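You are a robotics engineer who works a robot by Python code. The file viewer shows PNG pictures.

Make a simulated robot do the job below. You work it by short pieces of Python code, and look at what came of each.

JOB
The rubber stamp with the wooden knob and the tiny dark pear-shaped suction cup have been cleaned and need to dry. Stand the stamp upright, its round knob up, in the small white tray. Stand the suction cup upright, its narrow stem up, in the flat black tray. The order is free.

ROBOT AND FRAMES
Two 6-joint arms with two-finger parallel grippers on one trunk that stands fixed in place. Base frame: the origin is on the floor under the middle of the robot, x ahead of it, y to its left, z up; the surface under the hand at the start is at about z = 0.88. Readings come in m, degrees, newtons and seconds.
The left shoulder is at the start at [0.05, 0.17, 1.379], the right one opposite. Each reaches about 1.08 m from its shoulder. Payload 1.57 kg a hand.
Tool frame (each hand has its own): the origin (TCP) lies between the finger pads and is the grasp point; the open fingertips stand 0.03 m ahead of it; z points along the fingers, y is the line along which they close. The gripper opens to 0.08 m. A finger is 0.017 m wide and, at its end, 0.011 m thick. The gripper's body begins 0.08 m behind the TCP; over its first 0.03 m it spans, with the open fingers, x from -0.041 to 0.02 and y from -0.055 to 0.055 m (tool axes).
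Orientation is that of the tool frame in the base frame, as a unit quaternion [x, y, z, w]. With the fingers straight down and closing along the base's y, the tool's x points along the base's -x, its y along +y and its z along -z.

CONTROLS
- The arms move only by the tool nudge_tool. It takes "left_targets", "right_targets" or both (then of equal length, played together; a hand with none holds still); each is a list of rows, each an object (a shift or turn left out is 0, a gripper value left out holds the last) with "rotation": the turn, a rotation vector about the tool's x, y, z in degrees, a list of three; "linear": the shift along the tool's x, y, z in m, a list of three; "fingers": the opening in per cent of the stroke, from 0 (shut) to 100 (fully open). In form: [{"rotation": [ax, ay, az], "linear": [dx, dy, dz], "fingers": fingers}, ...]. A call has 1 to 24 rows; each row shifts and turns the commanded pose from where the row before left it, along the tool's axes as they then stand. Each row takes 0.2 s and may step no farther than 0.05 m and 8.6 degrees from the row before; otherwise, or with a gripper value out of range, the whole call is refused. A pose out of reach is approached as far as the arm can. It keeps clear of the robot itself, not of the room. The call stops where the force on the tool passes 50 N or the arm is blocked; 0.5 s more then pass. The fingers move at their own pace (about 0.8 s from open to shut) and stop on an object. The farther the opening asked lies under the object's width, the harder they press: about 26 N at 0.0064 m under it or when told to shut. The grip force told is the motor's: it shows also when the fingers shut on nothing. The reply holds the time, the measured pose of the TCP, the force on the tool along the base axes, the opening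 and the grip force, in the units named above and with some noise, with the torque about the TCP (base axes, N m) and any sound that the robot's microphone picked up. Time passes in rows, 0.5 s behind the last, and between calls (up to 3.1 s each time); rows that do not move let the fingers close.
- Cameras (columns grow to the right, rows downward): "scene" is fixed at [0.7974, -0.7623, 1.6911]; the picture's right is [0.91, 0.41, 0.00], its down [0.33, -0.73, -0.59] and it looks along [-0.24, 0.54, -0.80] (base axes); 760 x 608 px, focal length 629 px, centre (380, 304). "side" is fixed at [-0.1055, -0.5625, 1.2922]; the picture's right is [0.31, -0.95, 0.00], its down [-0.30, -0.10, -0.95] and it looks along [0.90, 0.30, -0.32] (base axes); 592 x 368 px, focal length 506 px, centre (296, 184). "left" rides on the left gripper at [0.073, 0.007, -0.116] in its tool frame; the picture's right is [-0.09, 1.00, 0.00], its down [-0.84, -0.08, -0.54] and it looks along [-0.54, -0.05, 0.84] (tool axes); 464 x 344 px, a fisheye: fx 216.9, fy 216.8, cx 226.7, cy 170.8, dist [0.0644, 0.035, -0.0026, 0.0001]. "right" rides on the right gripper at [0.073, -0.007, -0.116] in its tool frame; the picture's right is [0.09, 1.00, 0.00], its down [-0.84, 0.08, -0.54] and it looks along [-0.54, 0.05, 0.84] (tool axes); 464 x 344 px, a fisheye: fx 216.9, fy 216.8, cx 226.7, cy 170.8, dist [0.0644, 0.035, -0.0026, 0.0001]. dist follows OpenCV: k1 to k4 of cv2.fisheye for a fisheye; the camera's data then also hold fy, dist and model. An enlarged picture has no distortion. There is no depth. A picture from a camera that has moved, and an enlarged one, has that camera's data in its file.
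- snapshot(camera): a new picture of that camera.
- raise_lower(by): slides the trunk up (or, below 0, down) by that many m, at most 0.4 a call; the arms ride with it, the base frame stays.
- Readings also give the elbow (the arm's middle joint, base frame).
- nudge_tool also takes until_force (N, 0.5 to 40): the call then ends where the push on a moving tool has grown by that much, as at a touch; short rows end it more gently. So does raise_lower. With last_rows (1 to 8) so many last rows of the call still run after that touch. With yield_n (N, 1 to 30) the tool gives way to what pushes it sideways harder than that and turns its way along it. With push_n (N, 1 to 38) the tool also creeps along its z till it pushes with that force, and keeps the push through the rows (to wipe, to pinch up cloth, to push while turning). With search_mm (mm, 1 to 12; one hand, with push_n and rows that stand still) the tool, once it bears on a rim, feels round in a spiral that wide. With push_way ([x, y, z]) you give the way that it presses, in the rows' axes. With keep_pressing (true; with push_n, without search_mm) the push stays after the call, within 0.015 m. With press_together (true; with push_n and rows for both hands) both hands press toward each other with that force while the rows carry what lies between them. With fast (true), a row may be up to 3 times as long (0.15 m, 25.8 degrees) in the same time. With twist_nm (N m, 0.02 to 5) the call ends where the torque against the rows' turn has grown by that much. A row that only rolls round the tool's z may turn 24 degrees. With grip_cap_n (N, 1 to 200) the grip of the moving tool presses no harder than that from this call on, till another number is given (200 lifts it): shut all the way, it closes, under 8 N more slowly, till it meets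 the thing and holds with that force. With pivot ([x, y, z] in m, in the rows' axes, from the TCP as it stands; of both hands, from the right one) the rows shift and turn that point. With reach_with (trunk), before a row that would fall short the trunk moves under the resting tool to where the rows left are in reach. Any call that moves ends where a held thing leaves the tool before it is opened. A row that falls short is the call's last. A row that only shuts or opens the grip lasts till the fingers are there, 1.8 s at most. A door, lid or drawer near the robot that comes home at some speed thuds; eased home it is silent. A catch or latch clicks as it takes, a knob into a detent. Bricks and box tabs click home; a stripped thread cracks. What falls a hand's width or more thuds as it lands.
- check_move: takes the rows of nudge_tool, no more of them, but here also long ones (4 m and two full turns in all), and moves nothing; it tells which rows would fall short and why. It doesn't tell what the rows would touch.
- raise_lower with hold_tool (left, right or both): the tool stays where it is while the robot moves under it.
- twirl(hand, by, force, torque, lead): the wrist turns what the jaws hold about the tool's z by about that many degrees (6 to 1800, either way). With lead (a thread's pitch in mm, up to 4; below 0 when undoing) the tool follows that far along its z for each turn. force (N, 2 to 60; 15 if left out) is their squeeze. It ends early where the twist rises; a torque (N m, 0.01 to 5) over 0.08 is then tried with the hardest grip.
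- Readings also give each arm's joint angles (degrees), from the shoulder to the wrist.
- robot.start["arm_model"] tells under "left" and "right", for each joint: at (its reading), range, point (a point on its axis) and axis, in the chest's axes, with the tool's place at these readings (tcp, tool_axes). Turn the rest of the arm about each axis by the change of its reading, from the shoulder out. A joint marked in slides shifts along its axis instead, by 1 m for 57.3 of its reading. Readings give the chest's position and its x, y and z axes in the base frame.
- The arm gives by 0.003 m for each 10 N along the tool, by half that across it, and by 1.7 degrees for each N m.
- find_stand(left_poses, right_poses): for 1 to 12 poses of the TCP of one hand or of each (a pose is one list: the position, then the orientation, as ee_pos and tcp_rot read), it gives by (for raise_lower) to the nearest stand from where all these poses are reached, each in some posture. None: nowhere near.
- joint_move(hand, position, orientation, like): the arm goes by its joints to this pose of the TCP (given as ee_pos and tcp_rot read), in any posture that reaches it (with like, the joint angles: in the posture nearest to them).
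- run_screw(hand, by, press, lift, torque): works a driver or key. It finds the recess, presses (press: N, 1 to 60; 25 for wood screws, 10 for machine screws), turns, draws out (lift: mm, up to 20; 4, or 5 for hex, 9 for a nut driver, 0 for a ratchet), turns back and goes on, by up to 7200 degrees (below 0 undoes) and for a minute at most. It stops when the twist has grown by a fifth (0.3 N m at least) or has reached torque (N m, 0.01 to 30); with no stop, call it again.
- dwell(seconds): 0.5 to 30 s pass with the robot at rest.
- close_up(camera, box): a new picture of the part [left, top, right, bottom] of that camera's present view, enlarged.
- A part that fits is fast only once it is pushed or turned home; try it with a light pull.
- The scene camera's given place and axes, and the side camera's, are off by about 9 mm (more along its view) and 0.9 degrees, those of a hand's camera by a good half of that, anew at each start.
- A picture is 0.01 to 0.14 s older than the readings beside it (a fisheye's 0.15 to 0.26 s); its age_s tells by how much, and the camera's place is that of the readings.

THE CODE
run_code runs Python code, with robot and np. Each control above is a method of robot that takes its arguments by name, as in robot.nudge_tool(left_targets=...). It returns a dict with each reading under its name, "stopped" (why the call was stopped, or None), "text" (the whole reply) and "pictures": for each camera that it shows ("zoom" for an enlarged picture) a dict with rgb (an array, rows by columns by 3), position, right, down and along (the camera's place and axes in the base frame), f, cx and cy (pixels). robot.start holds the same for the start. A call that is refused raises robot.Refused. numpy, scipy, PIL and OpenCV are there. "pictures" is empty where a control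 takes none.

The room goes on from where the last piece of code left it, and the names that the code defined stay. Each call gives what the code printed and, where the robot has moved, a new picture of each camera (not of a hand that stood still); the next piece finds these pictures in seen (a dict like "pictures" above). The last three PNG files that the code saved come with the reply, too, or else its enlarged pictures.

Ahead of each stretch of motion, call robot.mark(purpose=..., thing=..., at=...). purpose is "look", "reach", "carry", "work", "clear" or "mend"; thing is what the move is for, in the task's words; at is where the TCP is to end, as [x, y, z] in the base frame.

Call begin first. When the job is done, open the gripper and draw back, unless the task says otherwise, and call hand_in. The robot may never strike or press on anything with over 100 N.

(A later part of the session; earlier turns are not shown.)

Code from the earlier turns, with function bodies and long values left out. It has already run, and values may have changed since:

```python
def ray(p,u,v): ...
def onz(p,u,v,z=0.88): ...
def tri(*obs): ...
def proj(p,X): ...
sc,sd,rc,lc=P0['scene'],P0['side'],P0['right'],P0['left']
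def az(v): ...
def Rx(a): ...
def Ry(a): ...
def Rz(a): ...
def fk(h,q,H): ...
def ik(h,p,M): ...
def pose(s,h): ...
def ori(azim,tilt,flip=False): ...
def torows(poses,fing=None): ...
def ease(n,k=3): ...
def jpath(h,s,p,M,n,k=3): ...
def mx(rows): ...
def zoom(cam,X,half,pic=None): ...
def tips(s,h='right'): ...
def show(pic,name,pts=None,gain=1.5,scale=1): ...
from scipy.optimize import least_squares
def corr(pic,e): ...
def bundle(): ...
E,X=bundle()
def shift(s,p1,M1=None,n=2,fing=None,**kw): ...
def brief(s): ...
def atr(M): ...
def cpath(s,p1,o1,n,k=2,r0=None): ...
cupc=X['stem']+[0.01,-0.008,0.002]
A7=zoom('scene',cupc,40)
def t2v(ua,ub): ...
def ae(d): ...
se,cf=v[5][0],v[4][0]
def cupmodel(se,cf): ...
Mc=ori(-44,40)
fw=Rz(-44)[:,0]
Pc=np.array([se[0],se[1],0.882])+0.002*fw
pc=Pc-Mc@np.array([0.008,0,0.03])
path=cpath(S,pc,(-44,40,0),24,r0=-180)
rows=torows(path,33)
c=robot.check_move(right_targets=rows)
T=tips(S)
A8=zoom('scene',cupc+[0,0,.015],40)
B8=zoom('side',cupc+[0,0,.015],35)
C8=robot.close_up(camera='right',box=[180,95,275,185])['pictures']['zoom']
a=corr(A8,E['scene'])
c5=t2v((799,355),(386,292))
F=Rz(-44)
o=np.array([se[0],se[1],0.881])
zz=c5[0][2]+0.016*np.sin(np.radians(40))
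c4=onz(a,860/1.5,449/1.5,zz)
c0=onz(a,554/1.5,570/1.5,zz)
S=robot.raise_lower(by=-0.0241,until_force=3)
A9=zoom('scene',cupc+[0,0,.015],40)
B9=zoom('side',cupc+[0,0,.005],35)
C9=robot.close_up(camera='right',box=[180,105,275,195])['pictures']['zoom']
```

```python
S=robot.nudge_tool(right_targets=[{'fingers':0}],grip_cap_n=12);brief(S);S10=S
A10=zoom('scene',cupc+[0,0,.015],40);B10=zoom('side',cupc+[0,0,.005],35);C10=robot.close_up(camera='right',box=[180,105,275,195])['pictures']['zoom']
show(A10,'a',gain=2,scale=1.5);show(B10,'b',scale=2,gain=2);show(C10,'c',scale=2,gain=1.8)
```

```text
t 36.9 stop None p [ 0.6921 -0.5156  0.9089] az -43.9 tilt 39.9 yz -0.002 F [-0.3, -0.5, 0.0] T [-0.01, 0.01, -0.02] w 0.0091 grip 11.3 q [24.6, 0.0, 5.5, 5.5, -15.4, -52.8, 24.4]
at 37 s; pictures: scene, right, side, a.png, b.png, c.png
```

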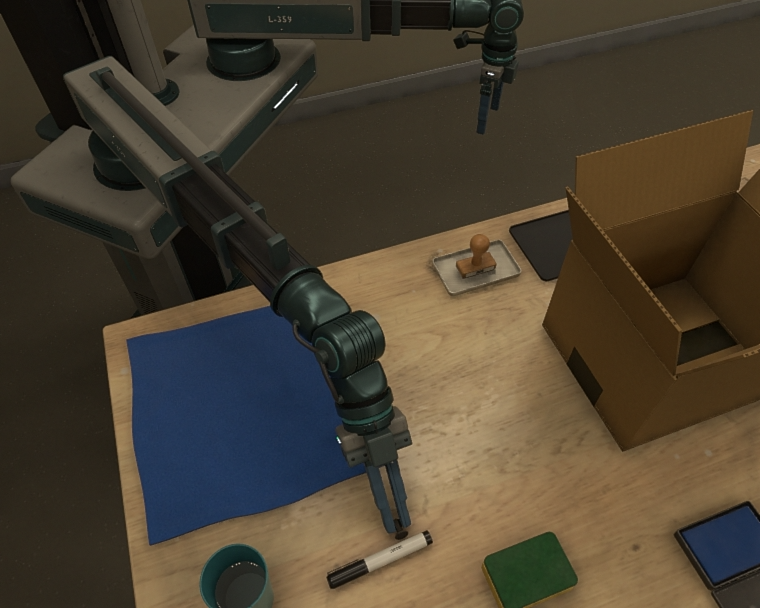

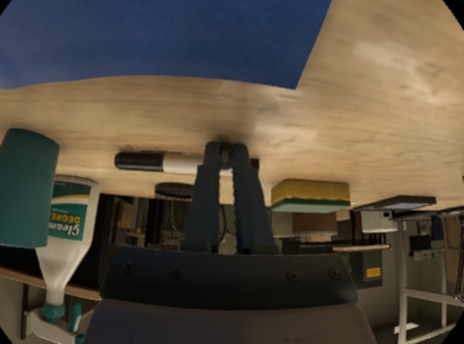

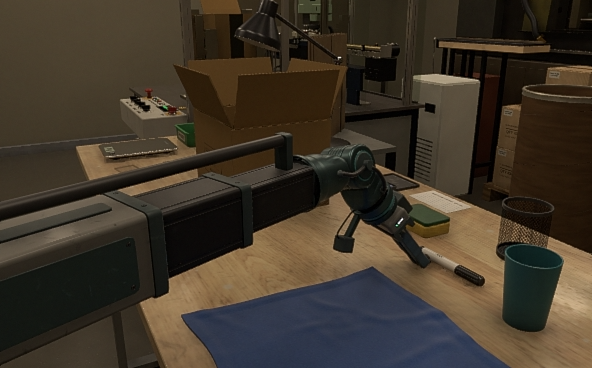

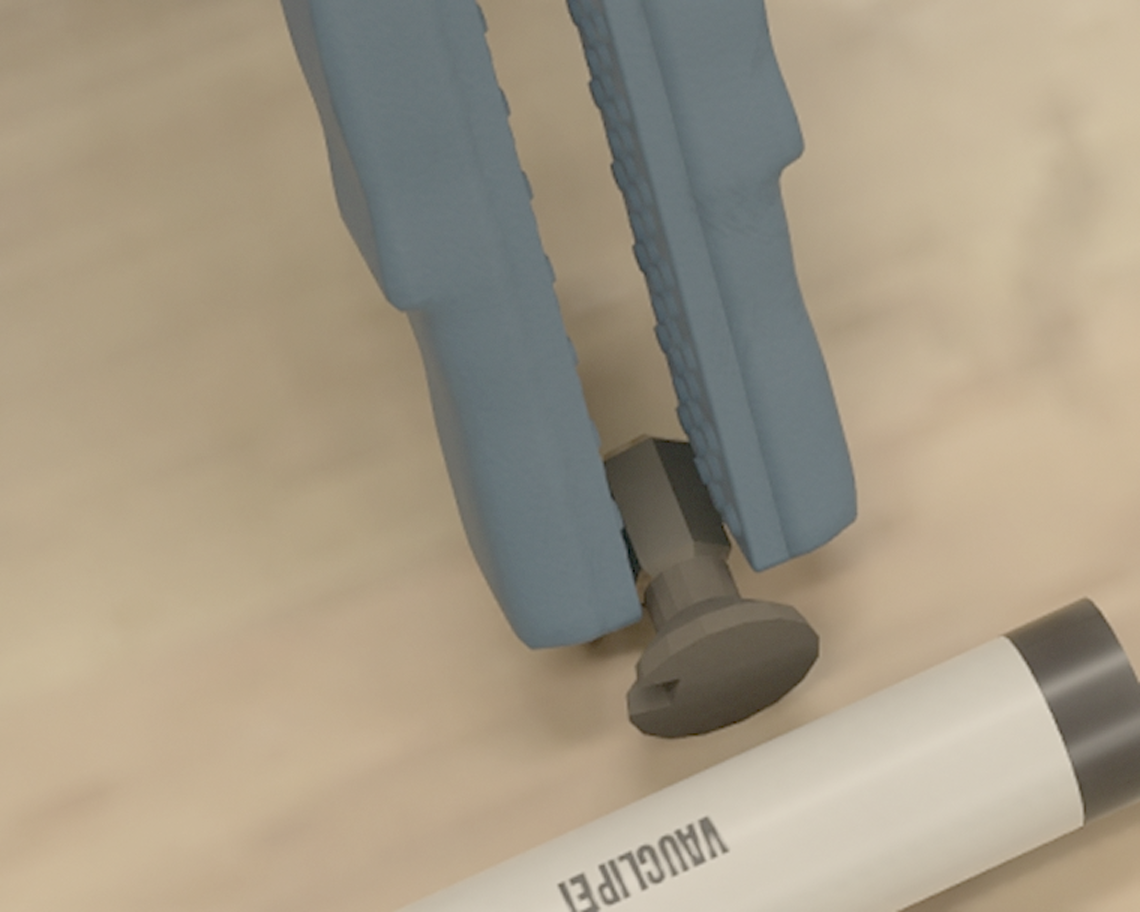

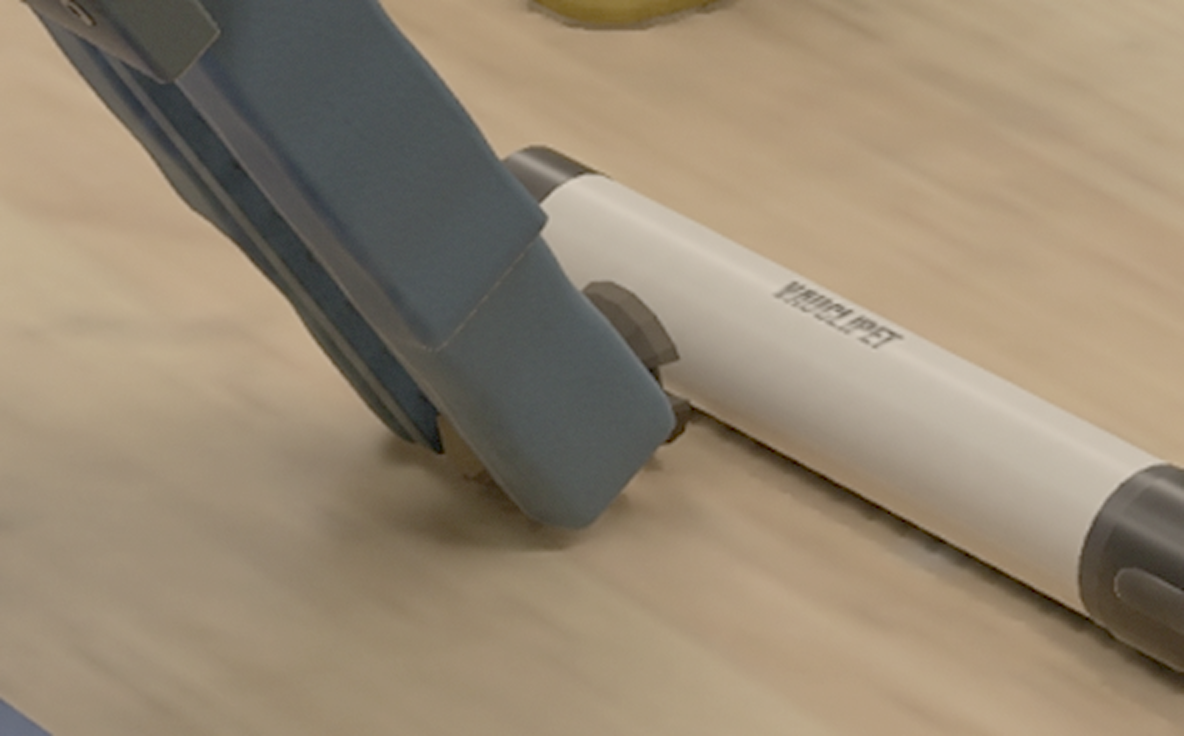

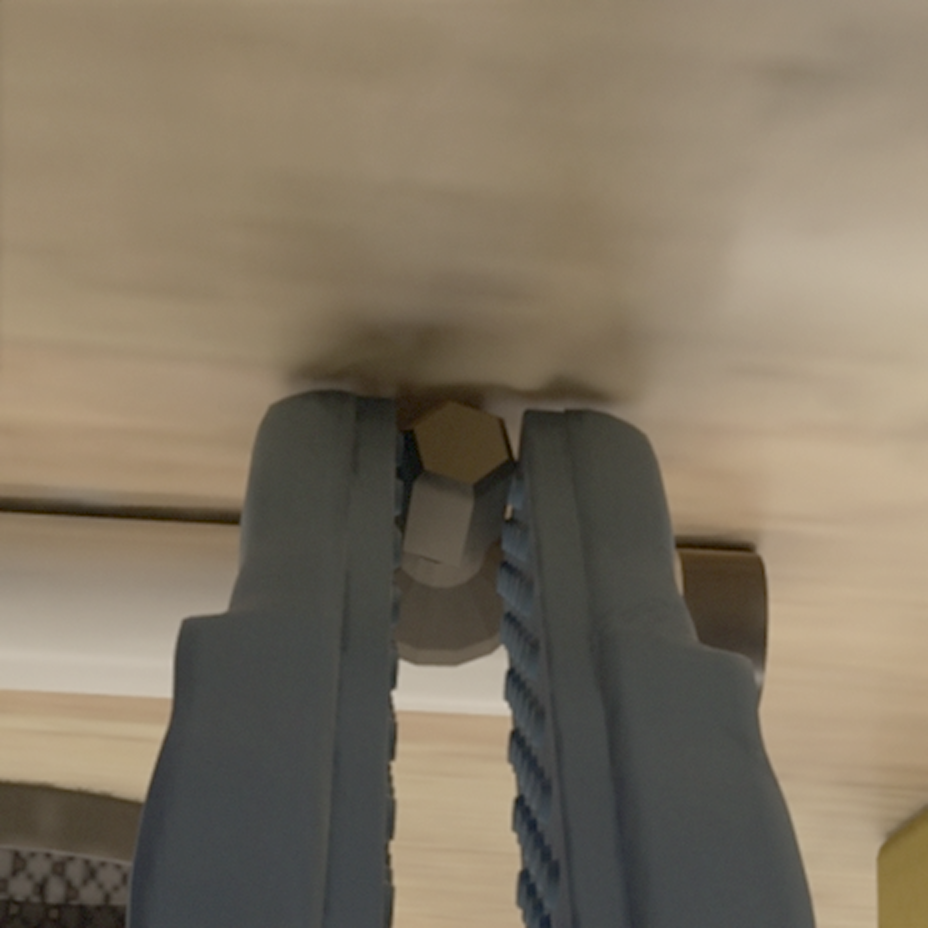

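```python
bcn=(X['b1']+X['b2']+X['b3']+X['b4'])/4;print(bcn)
p,M=pose(S,'right');ct=M.T@(cf-p);print(ct)
Mq=ori(-20,58.5,True);pq=np.array([0.768,0.035,0.884])-Mq@ct;print(pq)
robot.mark(purpose='carry',thing='suction cup',at=pq.tolist())
S=robot.raise_lower(by=0.07);brief(S);S11=S
A11=zoom('scene',cupc+[0,0,.08],40);B11=zoom('side',cupc+[0,0,.075],35);C11=robot.close_up(camera='right',box=[180,105,275,195])['pictures']['zoom']
show(A11,'a',gain=2,scale=1.5);show(B11,'b',scale=2,gain=2);show(C11,'c',scale=2,gain=1.8)
path=cpath(S,pq,(-20,58.5,-180),24)
path=[(pi+np.array([-0.05*np.sin(np.pi*t),0,0]),Mi) for (pi,Mi),t in zip(path,ease(24,2))]
for pi,Mi in path[::2]: print(pi,ik('right',pi,Mi)[0],pi+Mi@ct,pi+Mi@[.1,0,-.125])
rows=torows(path);print(mx(rows));print(robot.check_move(right_targets=rows)['text'])
```

```text
[0.7783 0.0388 0.8901]
[-0.0112 -0.0003  0.0342]
[0.746  0.0427 0.9114]
t 38.3 stop None p [ 0.6926 -0.5146  0.9783] az -43.8 tilt 39.7 yz -0.001 F [-1.0, 0.2, 0.0] T [0.01, 0.04, 0.0] w 0.0091 grip 11.4 q [24.6, 0.0, 5.5, 5.5, -15.3, -52.9, 24.4]
[ 0.6926 -0.5146  0.9783] [-24.5763   0.5934 -15.2972 -52.8963 -24.278 ] [ 0.7144 -0.5359  0.9592] [ 0.5793 -0.4062  1.0106]
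[ 0.6879 -0.4893  0.9804] [-22.6499   0.5757 -16.3726 -52.3528 -17.3996] [ 0.7113 -0.5091  0.9617] [ 0.5632 -0.3937  1.011 ]
[ 0.6791 -0.4386  0.9848] [-18.4506   0.5431 -18.887  -51.4499  -4.1242] [ 0.7052 -0.4552  0.9664] [ 0.537  -0.3719  1.0161]
[ 0.672  -0.3879  0.9892] [-13.753    0.5155 -21.9178 -50.8631   8.4787] [ 0.6999 -0.401   0.9706] [ 0.5207 -0.3517  1.0268]
[ 0.6675 -0.3373  0.9939] [ -8.5748   0.4946 -25.4288 -50.6686  20.4732] [ 0.6962 -0.3469  0.9745] [ 0.5152 -0.3301  1.0426]
[ 0.6665 -0.2866  0.9986] [ -3.0256   0.4815 -29.2794 -50.9015  32.0626] [ 0.6952 -0.2932  0.978 ] [ 0.5208 -0.304   1.0626]
[ 0.6693 -0.236   1.0035] [  2.6938   0.4772 -33.2484 -51.5196  43.561 ] [ 0.6973 -0.2402  0.9814] [ 0.5363 -0.271   1.0854]
[ 0.6762 -0.1853  1.0085] [  8.3299   0.4817 -37.1032 -52.3953  55.3041] [ 0.703  -0.1882  0.9847] [ 0.56   -0.2294  1.1094]
[ 0.687  -0.1346  1.0137] [ 13.6436   0.4947 -40.6754 -53.349   67.5469] [ 0.7123 -0.1371  0.9883] [ 0.5893 -0.1785  1.1327]
[ 0.7011 -0.084   1.0189] [ 18.4687   0.5149 -43.8935 -54.2085  80.4106] [ 0.725  -0.087   0.9923] [ 0.6214 -0.1185  1.1534]
[ 0.718  -0.0333  1.0243] [ 22.7375   0.541  -46.7673 -54.8551  93.8913] [ 0.7407 -0.0378  0.9969] [ 0.6532 -0.0507  1.1697]
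[0.7365 0.0173 1.0298] [ 26.4681   0.5715 -49.3523 -55.2383 107.9056] [0.7586 0.0109 1.0022] [0.6822 0.023  1.1803]
[0.746  0.0427 1.0326] [ 28.1534   0.5878 -50.5584 -55.3314 115.0765] [0.768  0.035  1.0052] [0.695  0.0613 1.1832]
(np.float64(0.027158635935618784), np.float64(9.061677293596683))
every row is in reach
at 38 s; pictures: scene, right, left, side, a.png, b.png, c.png
```

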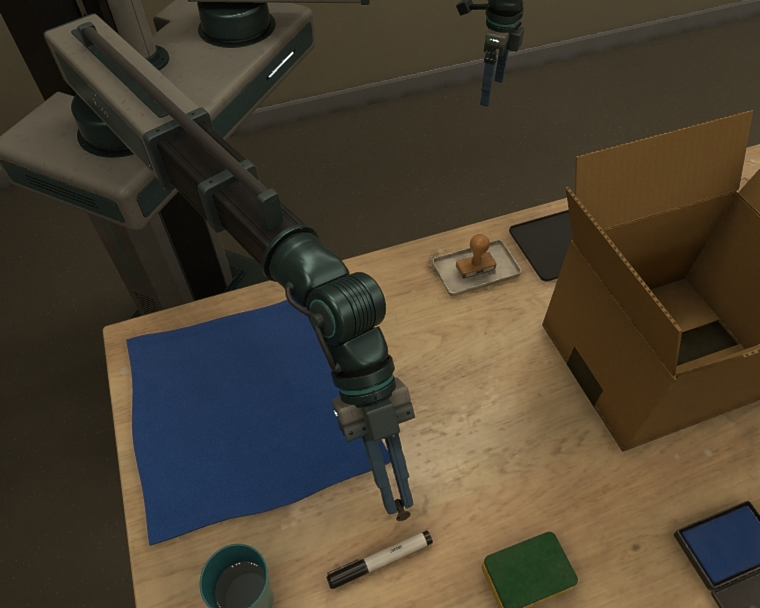

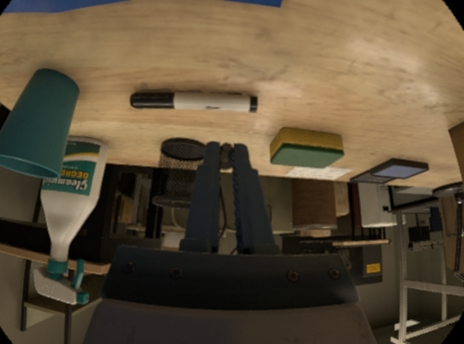

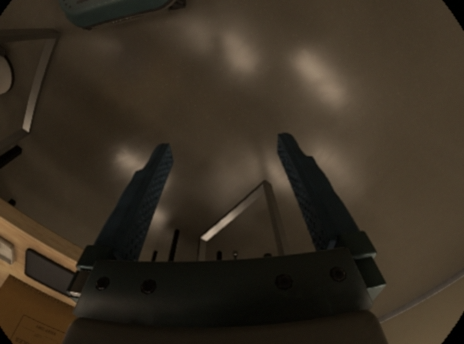

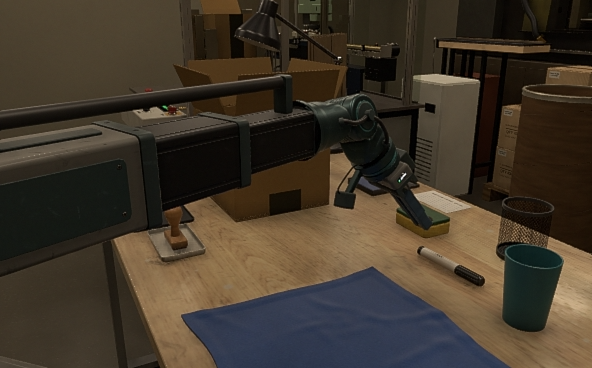

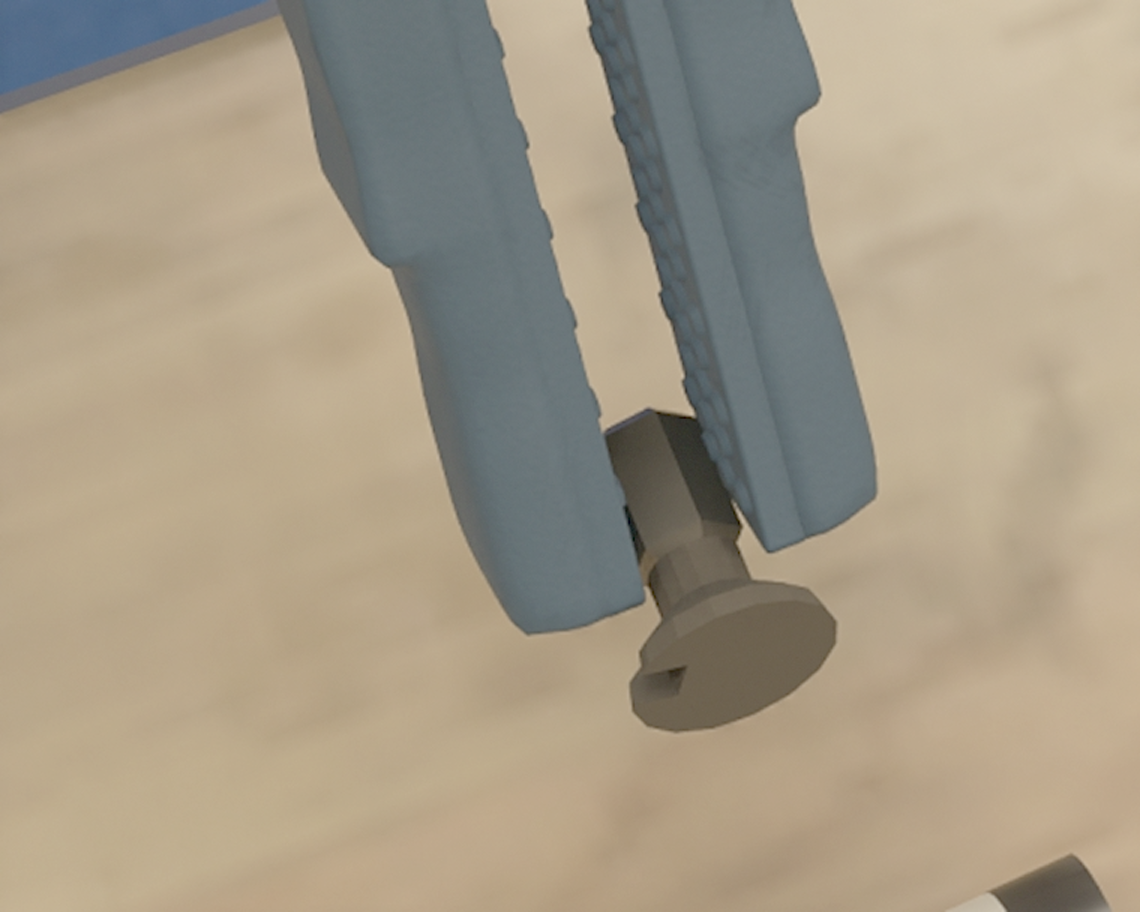

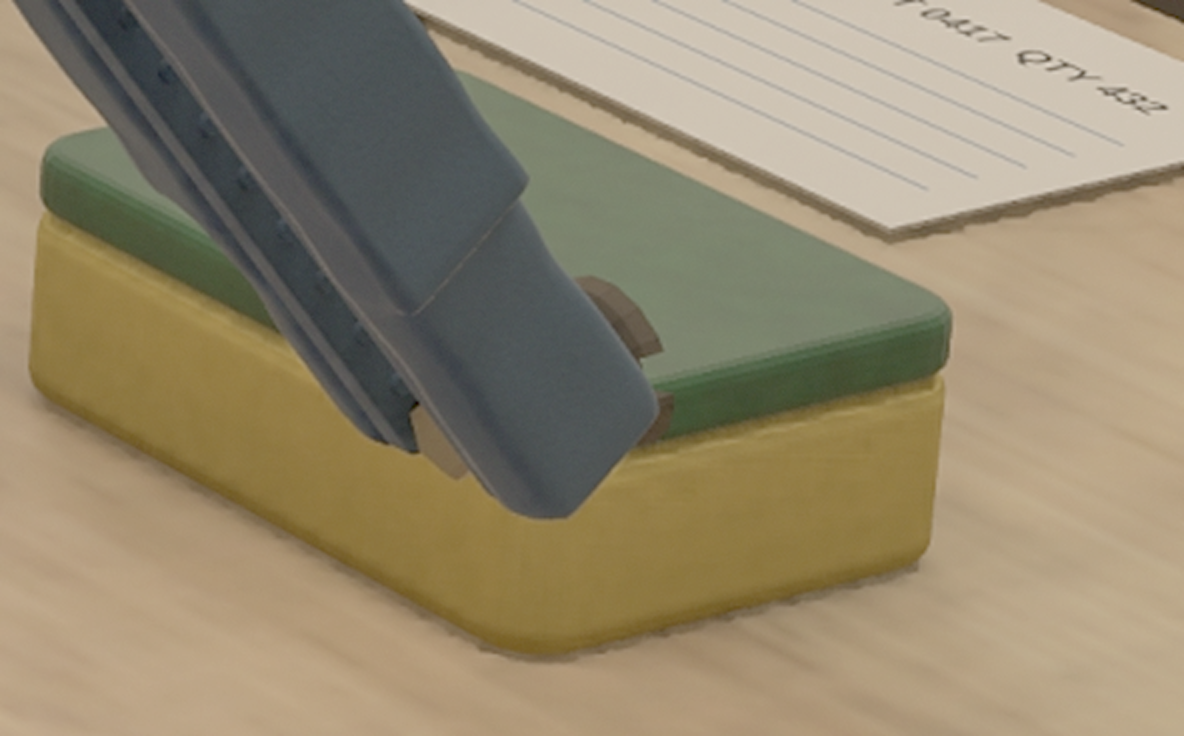

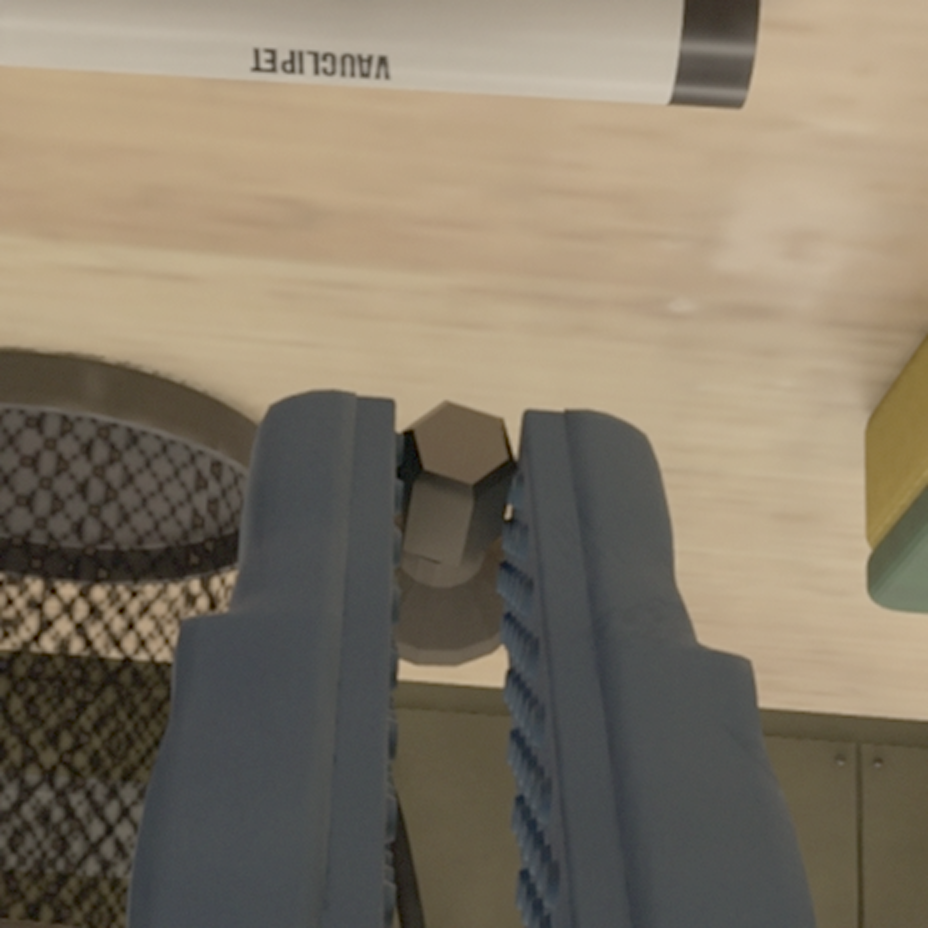

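```python
def fitcircle(pic,pts,c0,n0,r=0.009):
    def res(x):
        n=Rz(x[3])@Ry(-x[4])@[1,0,0];out=[]
        for u,v in pts:
            o,d=ray(pic,u,v);P=o+d*((x[:3]-o)@n)/(d@n);out.append((np.linalg.norm(P-x[:3])-x[5])/x[5]*50)
        return np.r_[out,(x[2]-c0[2])*1000]
    o=least_squares(res,np.r_[c0,n0,r],x_scale=[.001]*3+[1,1,.001]);return o.x,np.abs(o.fun).max()
pts=np.array([(836,626),(833,645),(812,675),(772,707),(722,727),(678,731),(645,725),(631,706),(633,682),(690,632),(735,608),(778,599),(815,604)])/1.5
print(fitcircle(corr(A11,E['scene']),pts,cf+[0,0,.07],[-44,8]))
pts=np.array([(828,585),(820,608),(790,642),(745,667),(700,678),(662,677),(641,664),(640,642),(700,585),(750,560),(790,556),(818,566)])/1.5
print(fitcircle(corr(A7,E['scene']),pts,cf,[-44,8]))
path=cpath(S,pq,(-26,58.5,-180),24,k=1);print(mx(torows(path)))
```

```text
(array([  0.7135,  -0.5372,   0.9598, -45.5411,  10.5578,   0.0089]), np.float64(2.0230037481293284))
(array([  0.7138,  -0.5367,   0.8898, -44.691 ,  11.412 ,   0.0088]), np.float64(2.284260301641779))
(np.float64(0.024484527990945117), np.float64(8.464119700823414))
at 38 s; pictures: none, as the robot has not moved
```

```python
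Mq=ori(-26,59.5,True);pq=np.array([0.772,0.040,0.884])-Mq@ct
path=cpath(S,pq,(-26,59.5,-180),24,k=1)
path=[(pi+np.array([-0.05*np.sin(np.pi*t),0,0]),Mi) for (pi,Mi),t in zip(path,ease(24,1))]
rows=torows(path);print(mx(rows));c=robot.check_move(right_targets=rows);print(c['text'])
if 'every row is in reach' in c['text']:
    robot.mark(purpose='carry',thing='suction cup',at=pq.tolist())
    S=robot.nudge_tool(right_targets=rows);brief(S)
S12=S;p,M=pose(S,'right');k=p+M@ct;print(k)
A12=zoom('scene',k+[0,0,.01],40);B12=zoom('side',k+[0,0,.01],30);C12=robot.close_up(camera='right',box=[180,105,275,195])['pictures']['zoom']
show(A12,'a',gain=2,scale=1.5);show(B12,'b',scale=2,gain=2);show(C12,'c',scale=2,gain=1.8)
```

```text
(np.float64(0.026399839927013467), np.float64(8.468067790646653))
every row is in reach
t 44.2 stop None p [0.7521 0.0498 1.0366] az -26.1 tilt 59.6 yz -0.004 F [0.2, 0.0, 0.7] T [-0.02, -0.02, -0.01] w 0.0091 grip 11.4 q [-29.7, 0.0, 6.0, 6.0, -54.7, -60.9, -108.6]
[0.7736 0.0397 1.0097]
at 44 s; pictures: scene, right, side, a.png, b.png, c.png
```

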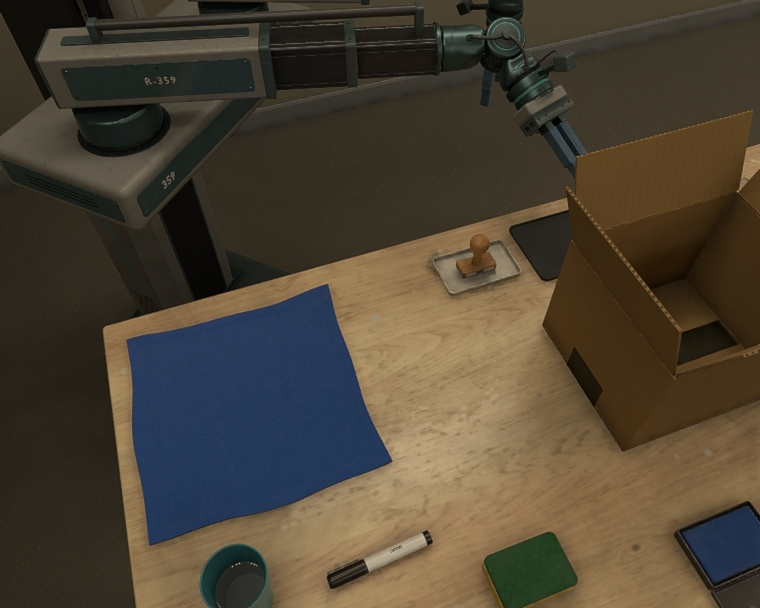

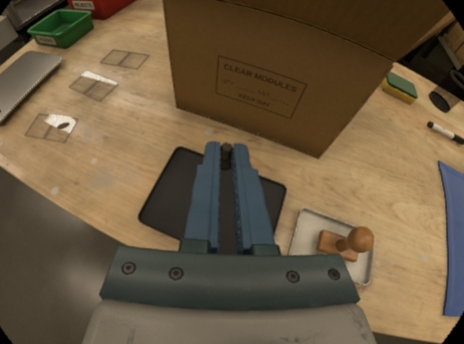

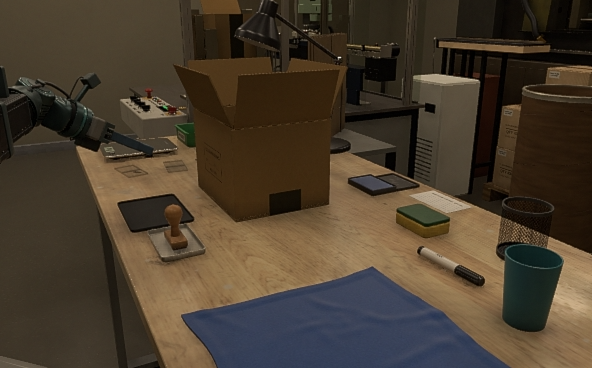

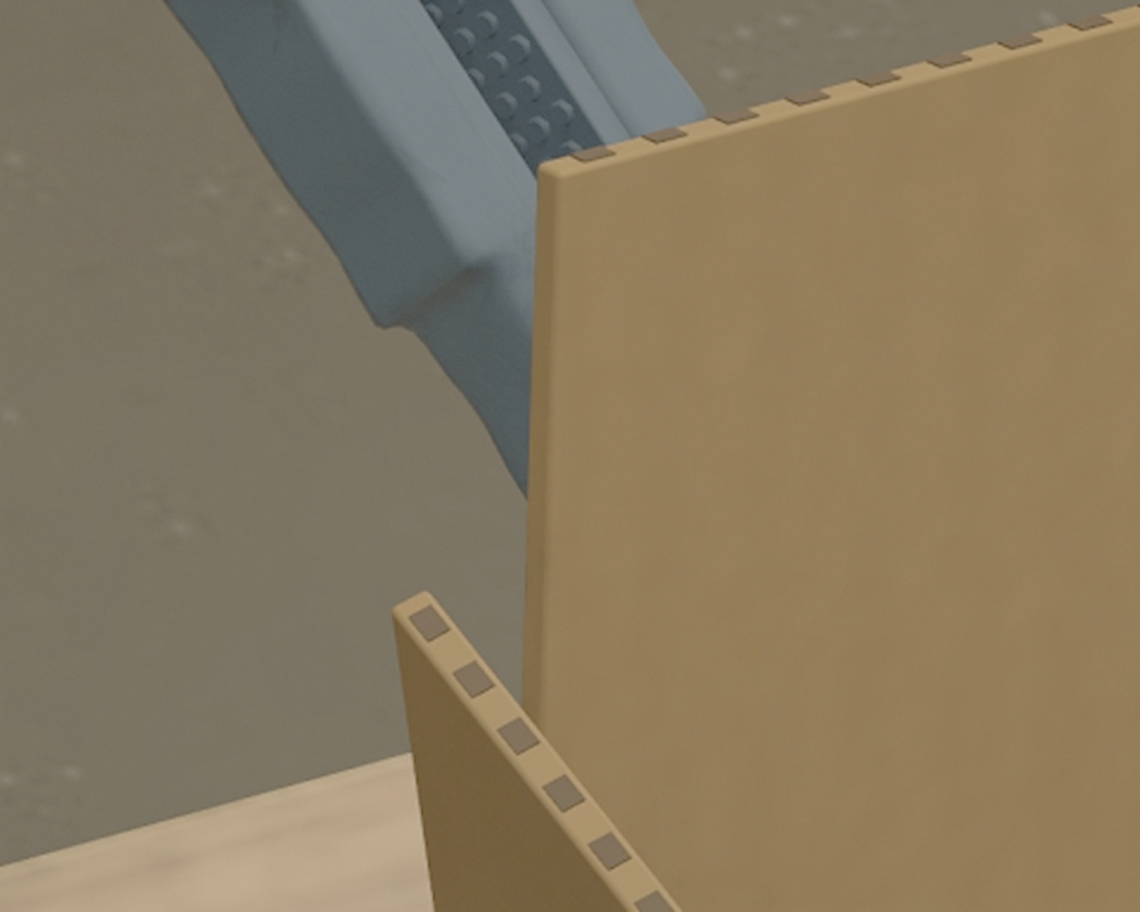

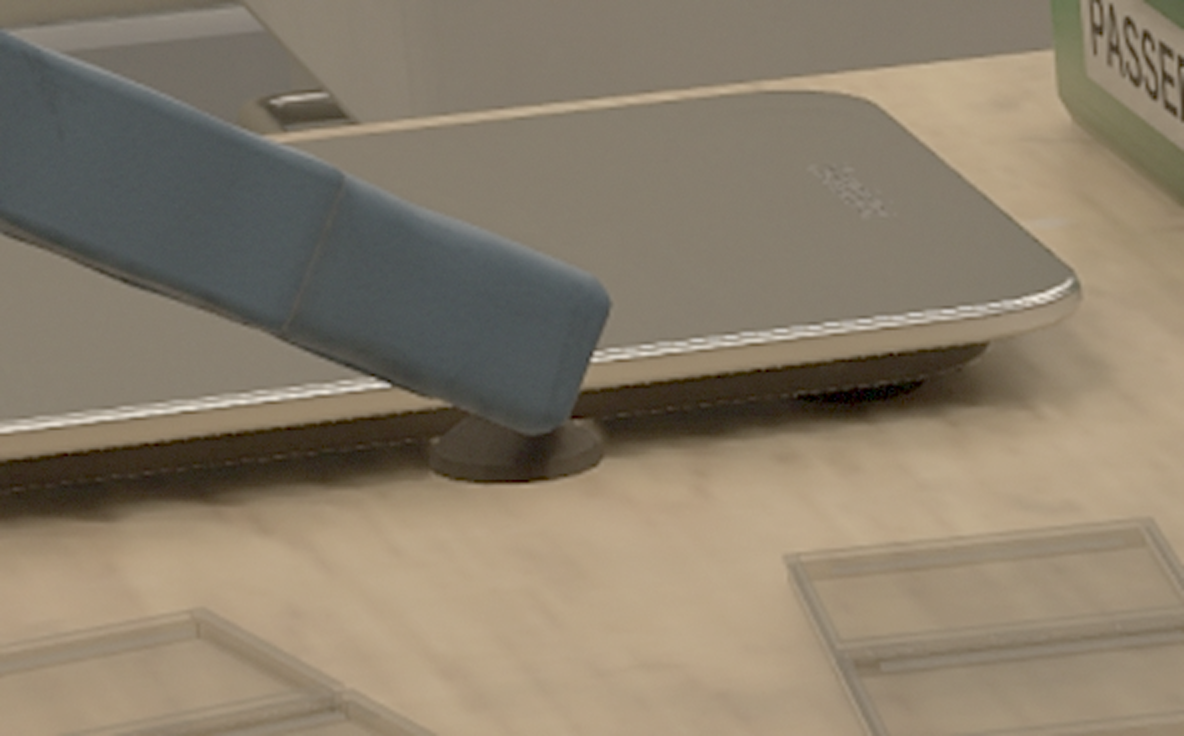

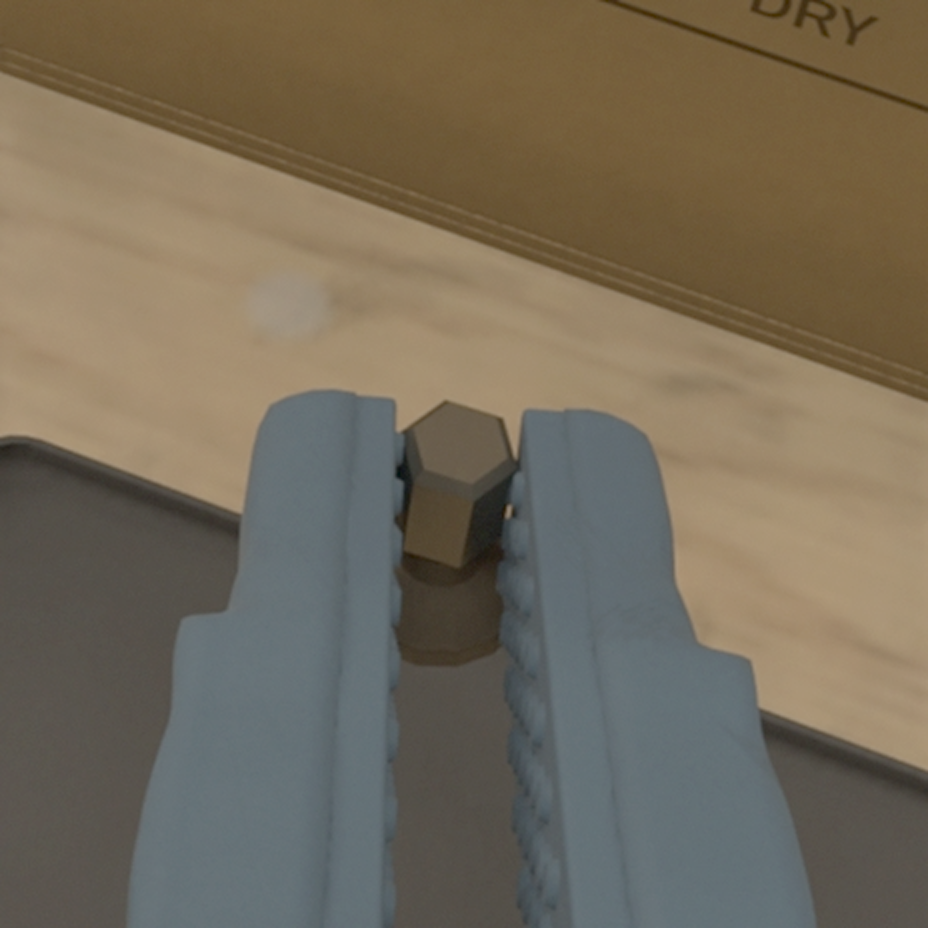

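```python
s_=corr(sc,E['scene']);s2=dict(s_);s2['position']=s_['position']-[0,0,0.07]
cc=tri((s_,152,258),(s2,137,228));print(cc,(cc[0][1]-cc[0][0]+0.61)/1.414)
if (cc[0][1]-cc[0][0]+0.61)/1.414>0.04:
    S=robot.raise_lower(by=-0.114);brief(S)
S13=S;p,M=pose(S,'right');k=p+M@ct;print(k)
B13=zoom('side',k+[0,0,.0],30);B13w=zoom('side',k+[0,0,.0],90)
show(B13w,'a',gain=2,scale=2);show(B13,'b',scale=2,gain=2.4)
```

```text
(array([ 0.1771, -0.3137,  0.9241]), [0.0011, 0.0011]) 0.08430289848038466
t 46.0 stop None p [0.7517 0.0488 0.9228] az -26.1 tilt 59.6 yz -0.004 F [-0.4, -1.1, -0.4] T [-0.01, 0.04, 0.01] w 0.0091 grip 11.0 q [-29.6, 0.0, 6.0, 6.0, -54.7, -60.9, -108.7]
[0.7732 0.0387 0.8959]
at 46 s; pictures: scene, right, left, side, a.png, b.png
```

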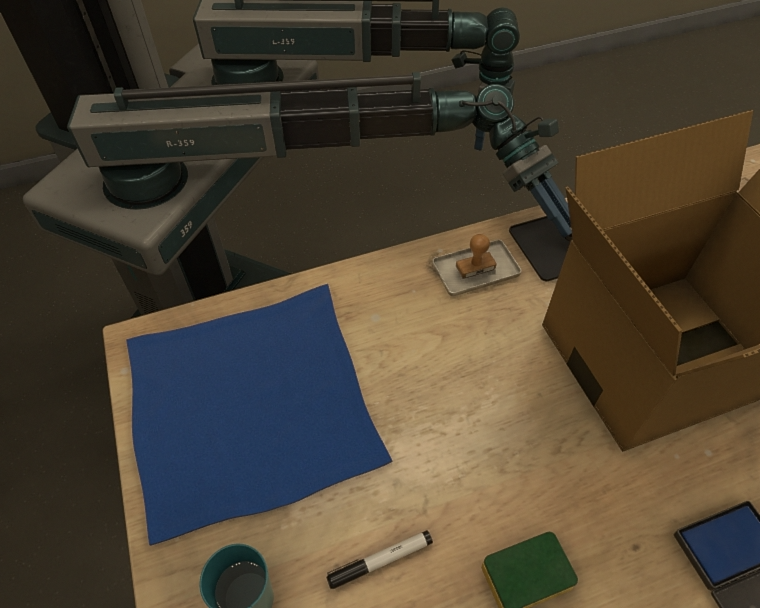

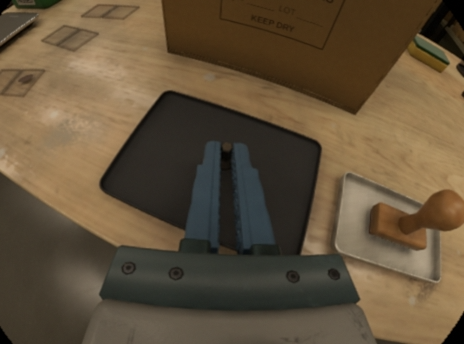

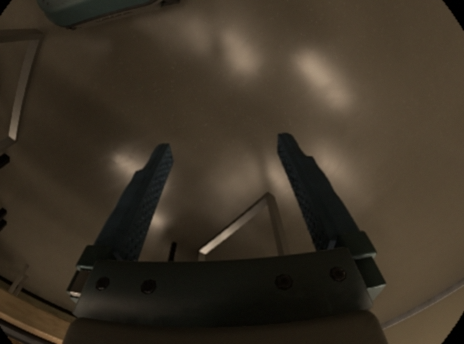

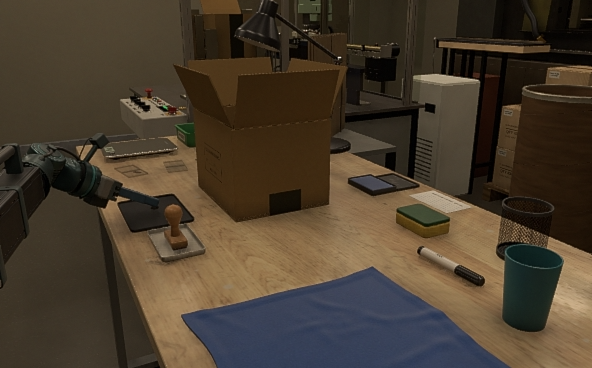

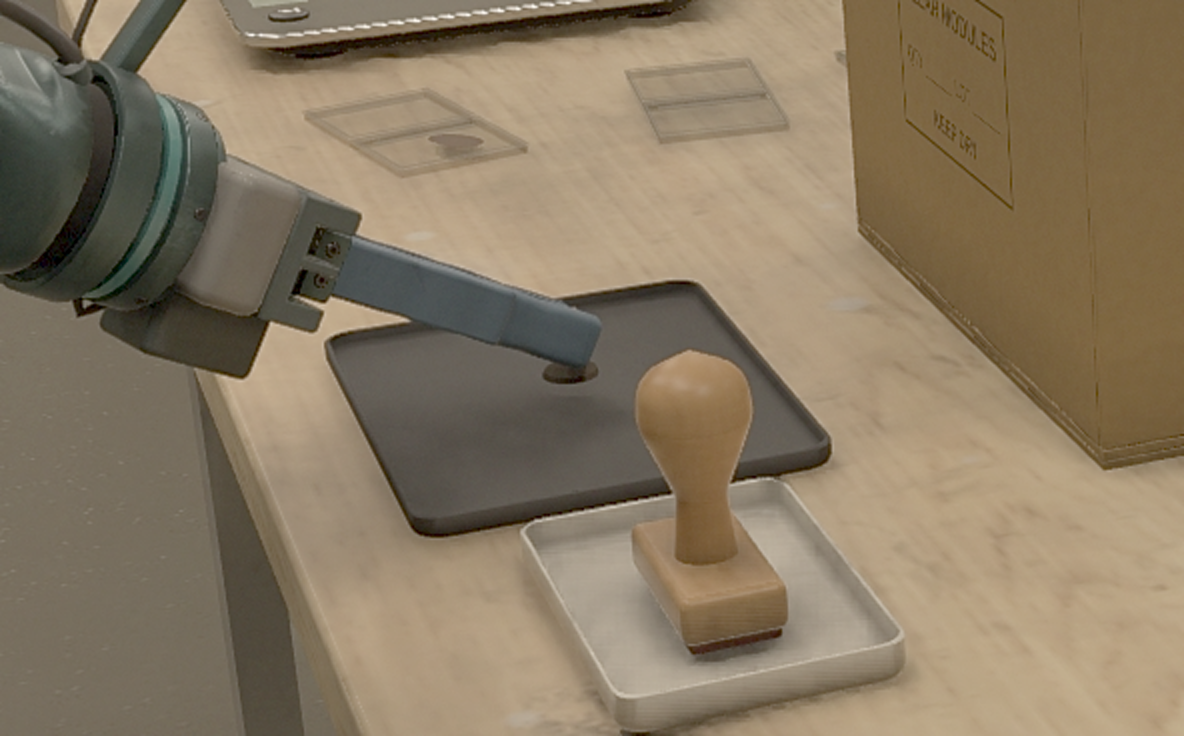

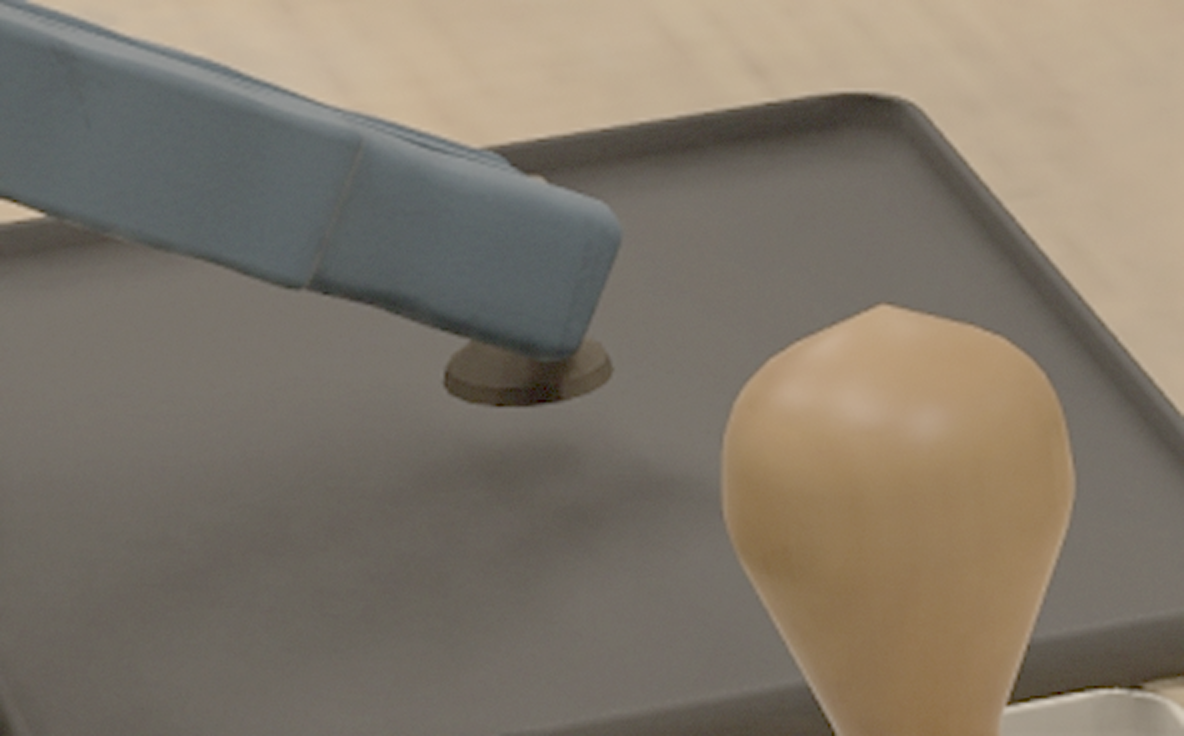

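```python
S=robot.raise_lower(by=-0.014,until_force=2);brief(S)
p,M=pose(S,'right');k=p+M@ct;print(k)
B14=zoom('side',k,30);C14=robot.close_up(camera='right',box=[180,105,275,195])['pictures']['zoom']
show(B14,'b',scale=2,gain=2.4);show(C14,'c',scale=2,gain=2.2)
```

```text
t 47.5 stop the force on the tool changed by as much as was asked; the commanded pose is now the measured one p [0.7516 0.0491 0.9128] az -26.4 tilt 59.8 yz -0.003 F [-0.5, 0.2, -0.5] T [0.01, 0.01, -0.02] w 0.0091 grip 10.9 q [-29.7, 0.0, 6.0, 6.0, -54.9, -60.9, -108.6]
  > stopped: the force on the tool changed by as much as was asked; the commanded pose is now the measured one
[0.7732 0.0388 0.886 ]
at 48 s; pictures: scene, right, left, side, b.png, c.png
```

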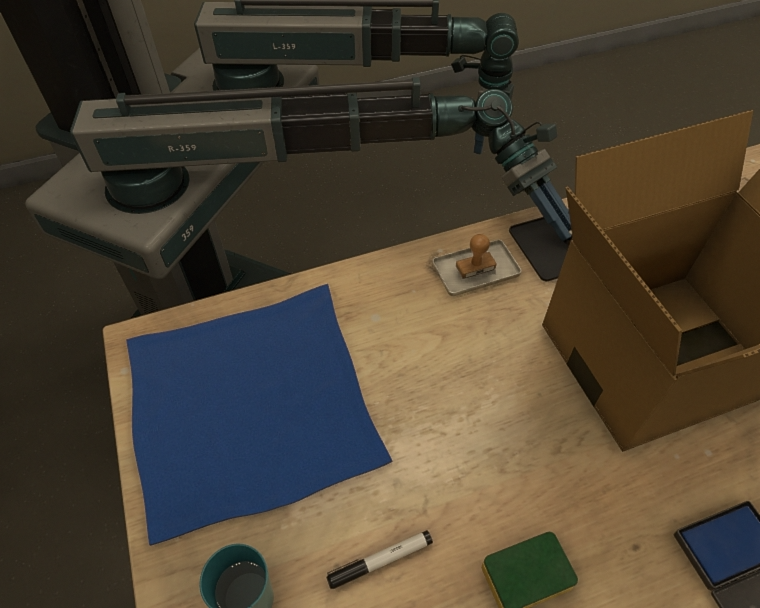

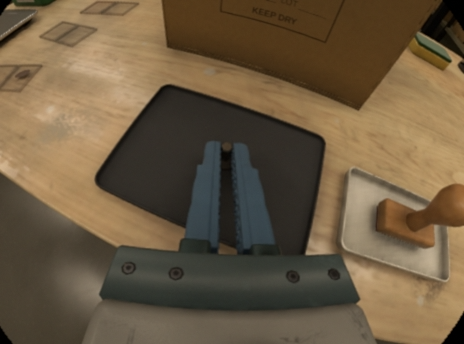

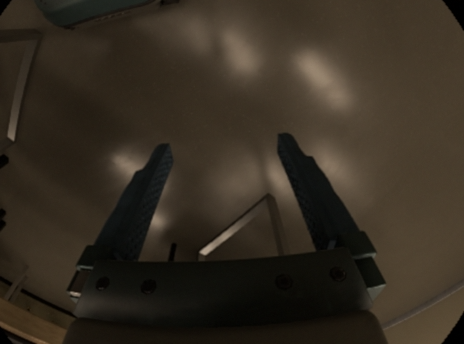

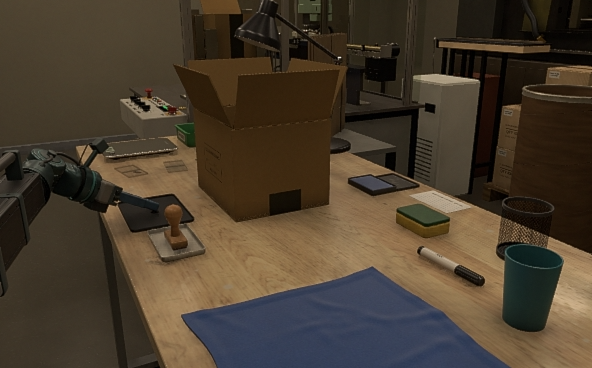

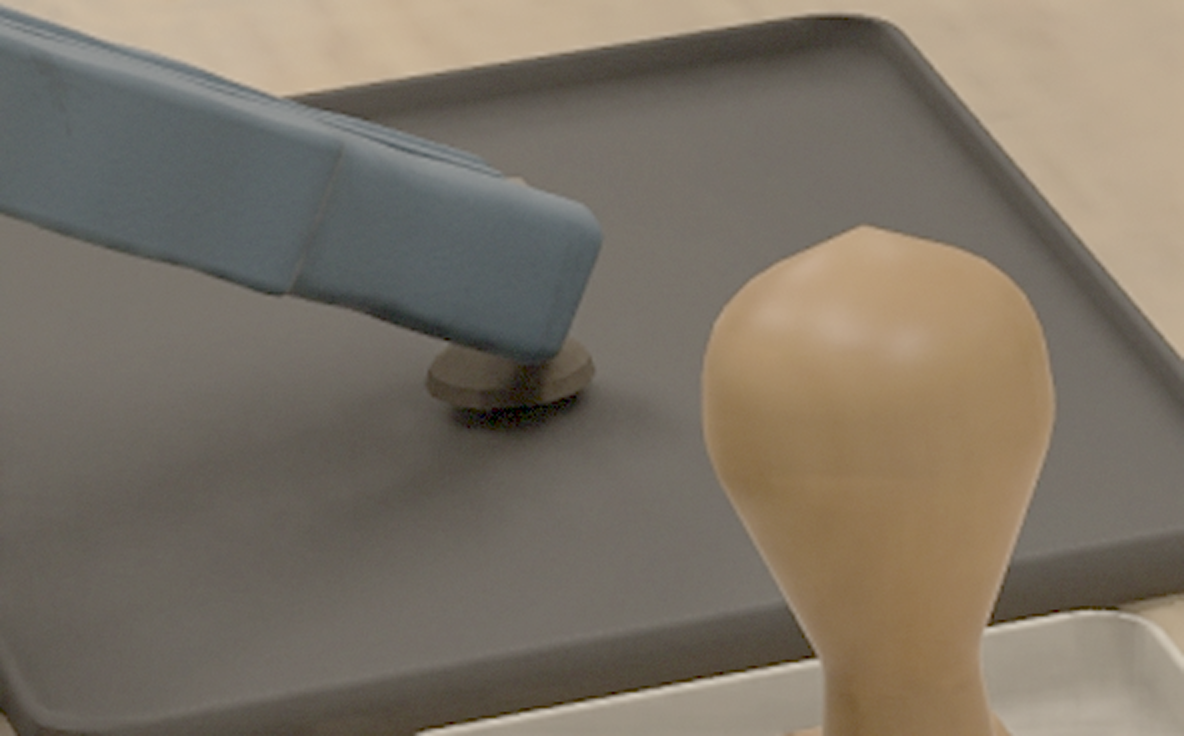

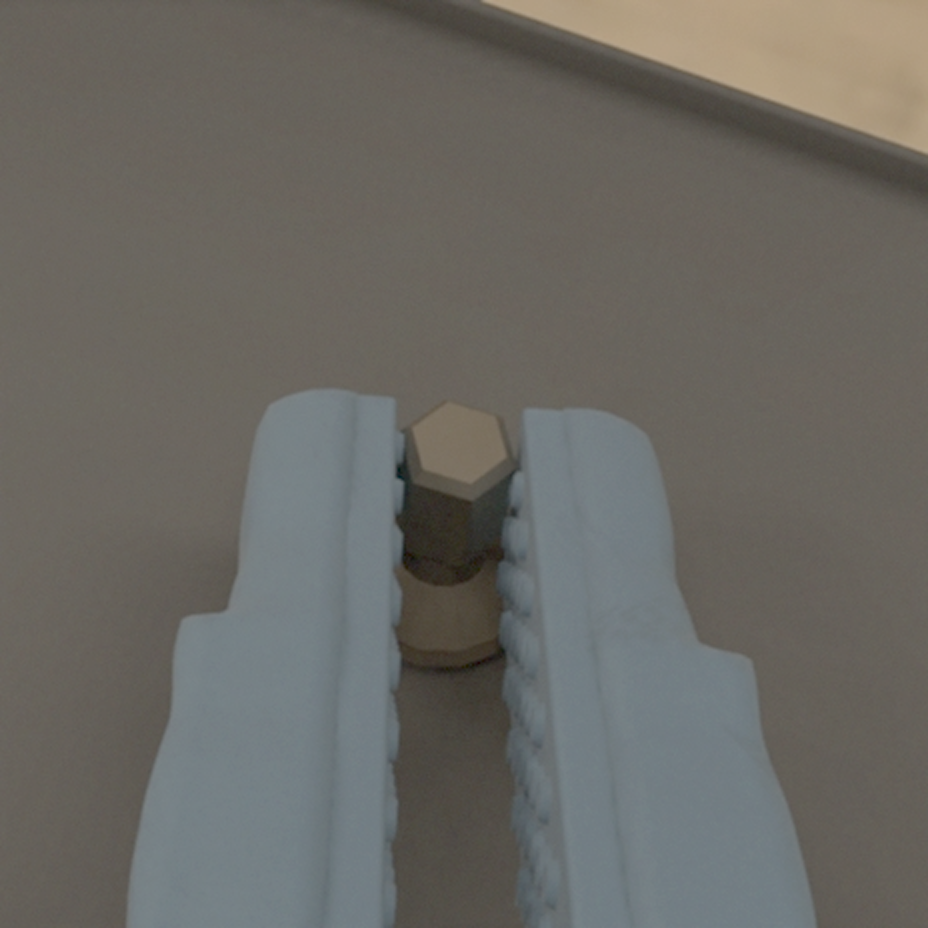

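```python
S=robot.raise_lower(by=-0.002,until_force=3.5);brief(S)
p,M=pose(S,'right');print(p+M@ct)
B15=zoom('side',k,30);C15=robot.close_up(camera='right',box=[180,105,275,195])['pictures']['zoom']
show(B15,'b',scale=2,gain=2.4);show(C15,'c',scale=2,gain=2.2)
```

```text
t 48.5 stop the force on the tool changed by as much as was asked; the commanded pose is now the measured one p [0.7519 0.0489 0.9125] az -26.3 tilt 59.6 yz -0.003 F [-0.3, 0.4, 2.3] T [-0.06, -0.06, 0.0] w 0.0091 grip 11.3 q [-29.7, 0.0, 6.0, 6.0, -54.7, -60.9, -108.7]
  > stopped: the force on the tool changed by as much as was asked; the commanded pose is now the measured one
[0.7734 0.0387 0.8856]
at 48 s; pictures: scene, side, b.png, c.png
```

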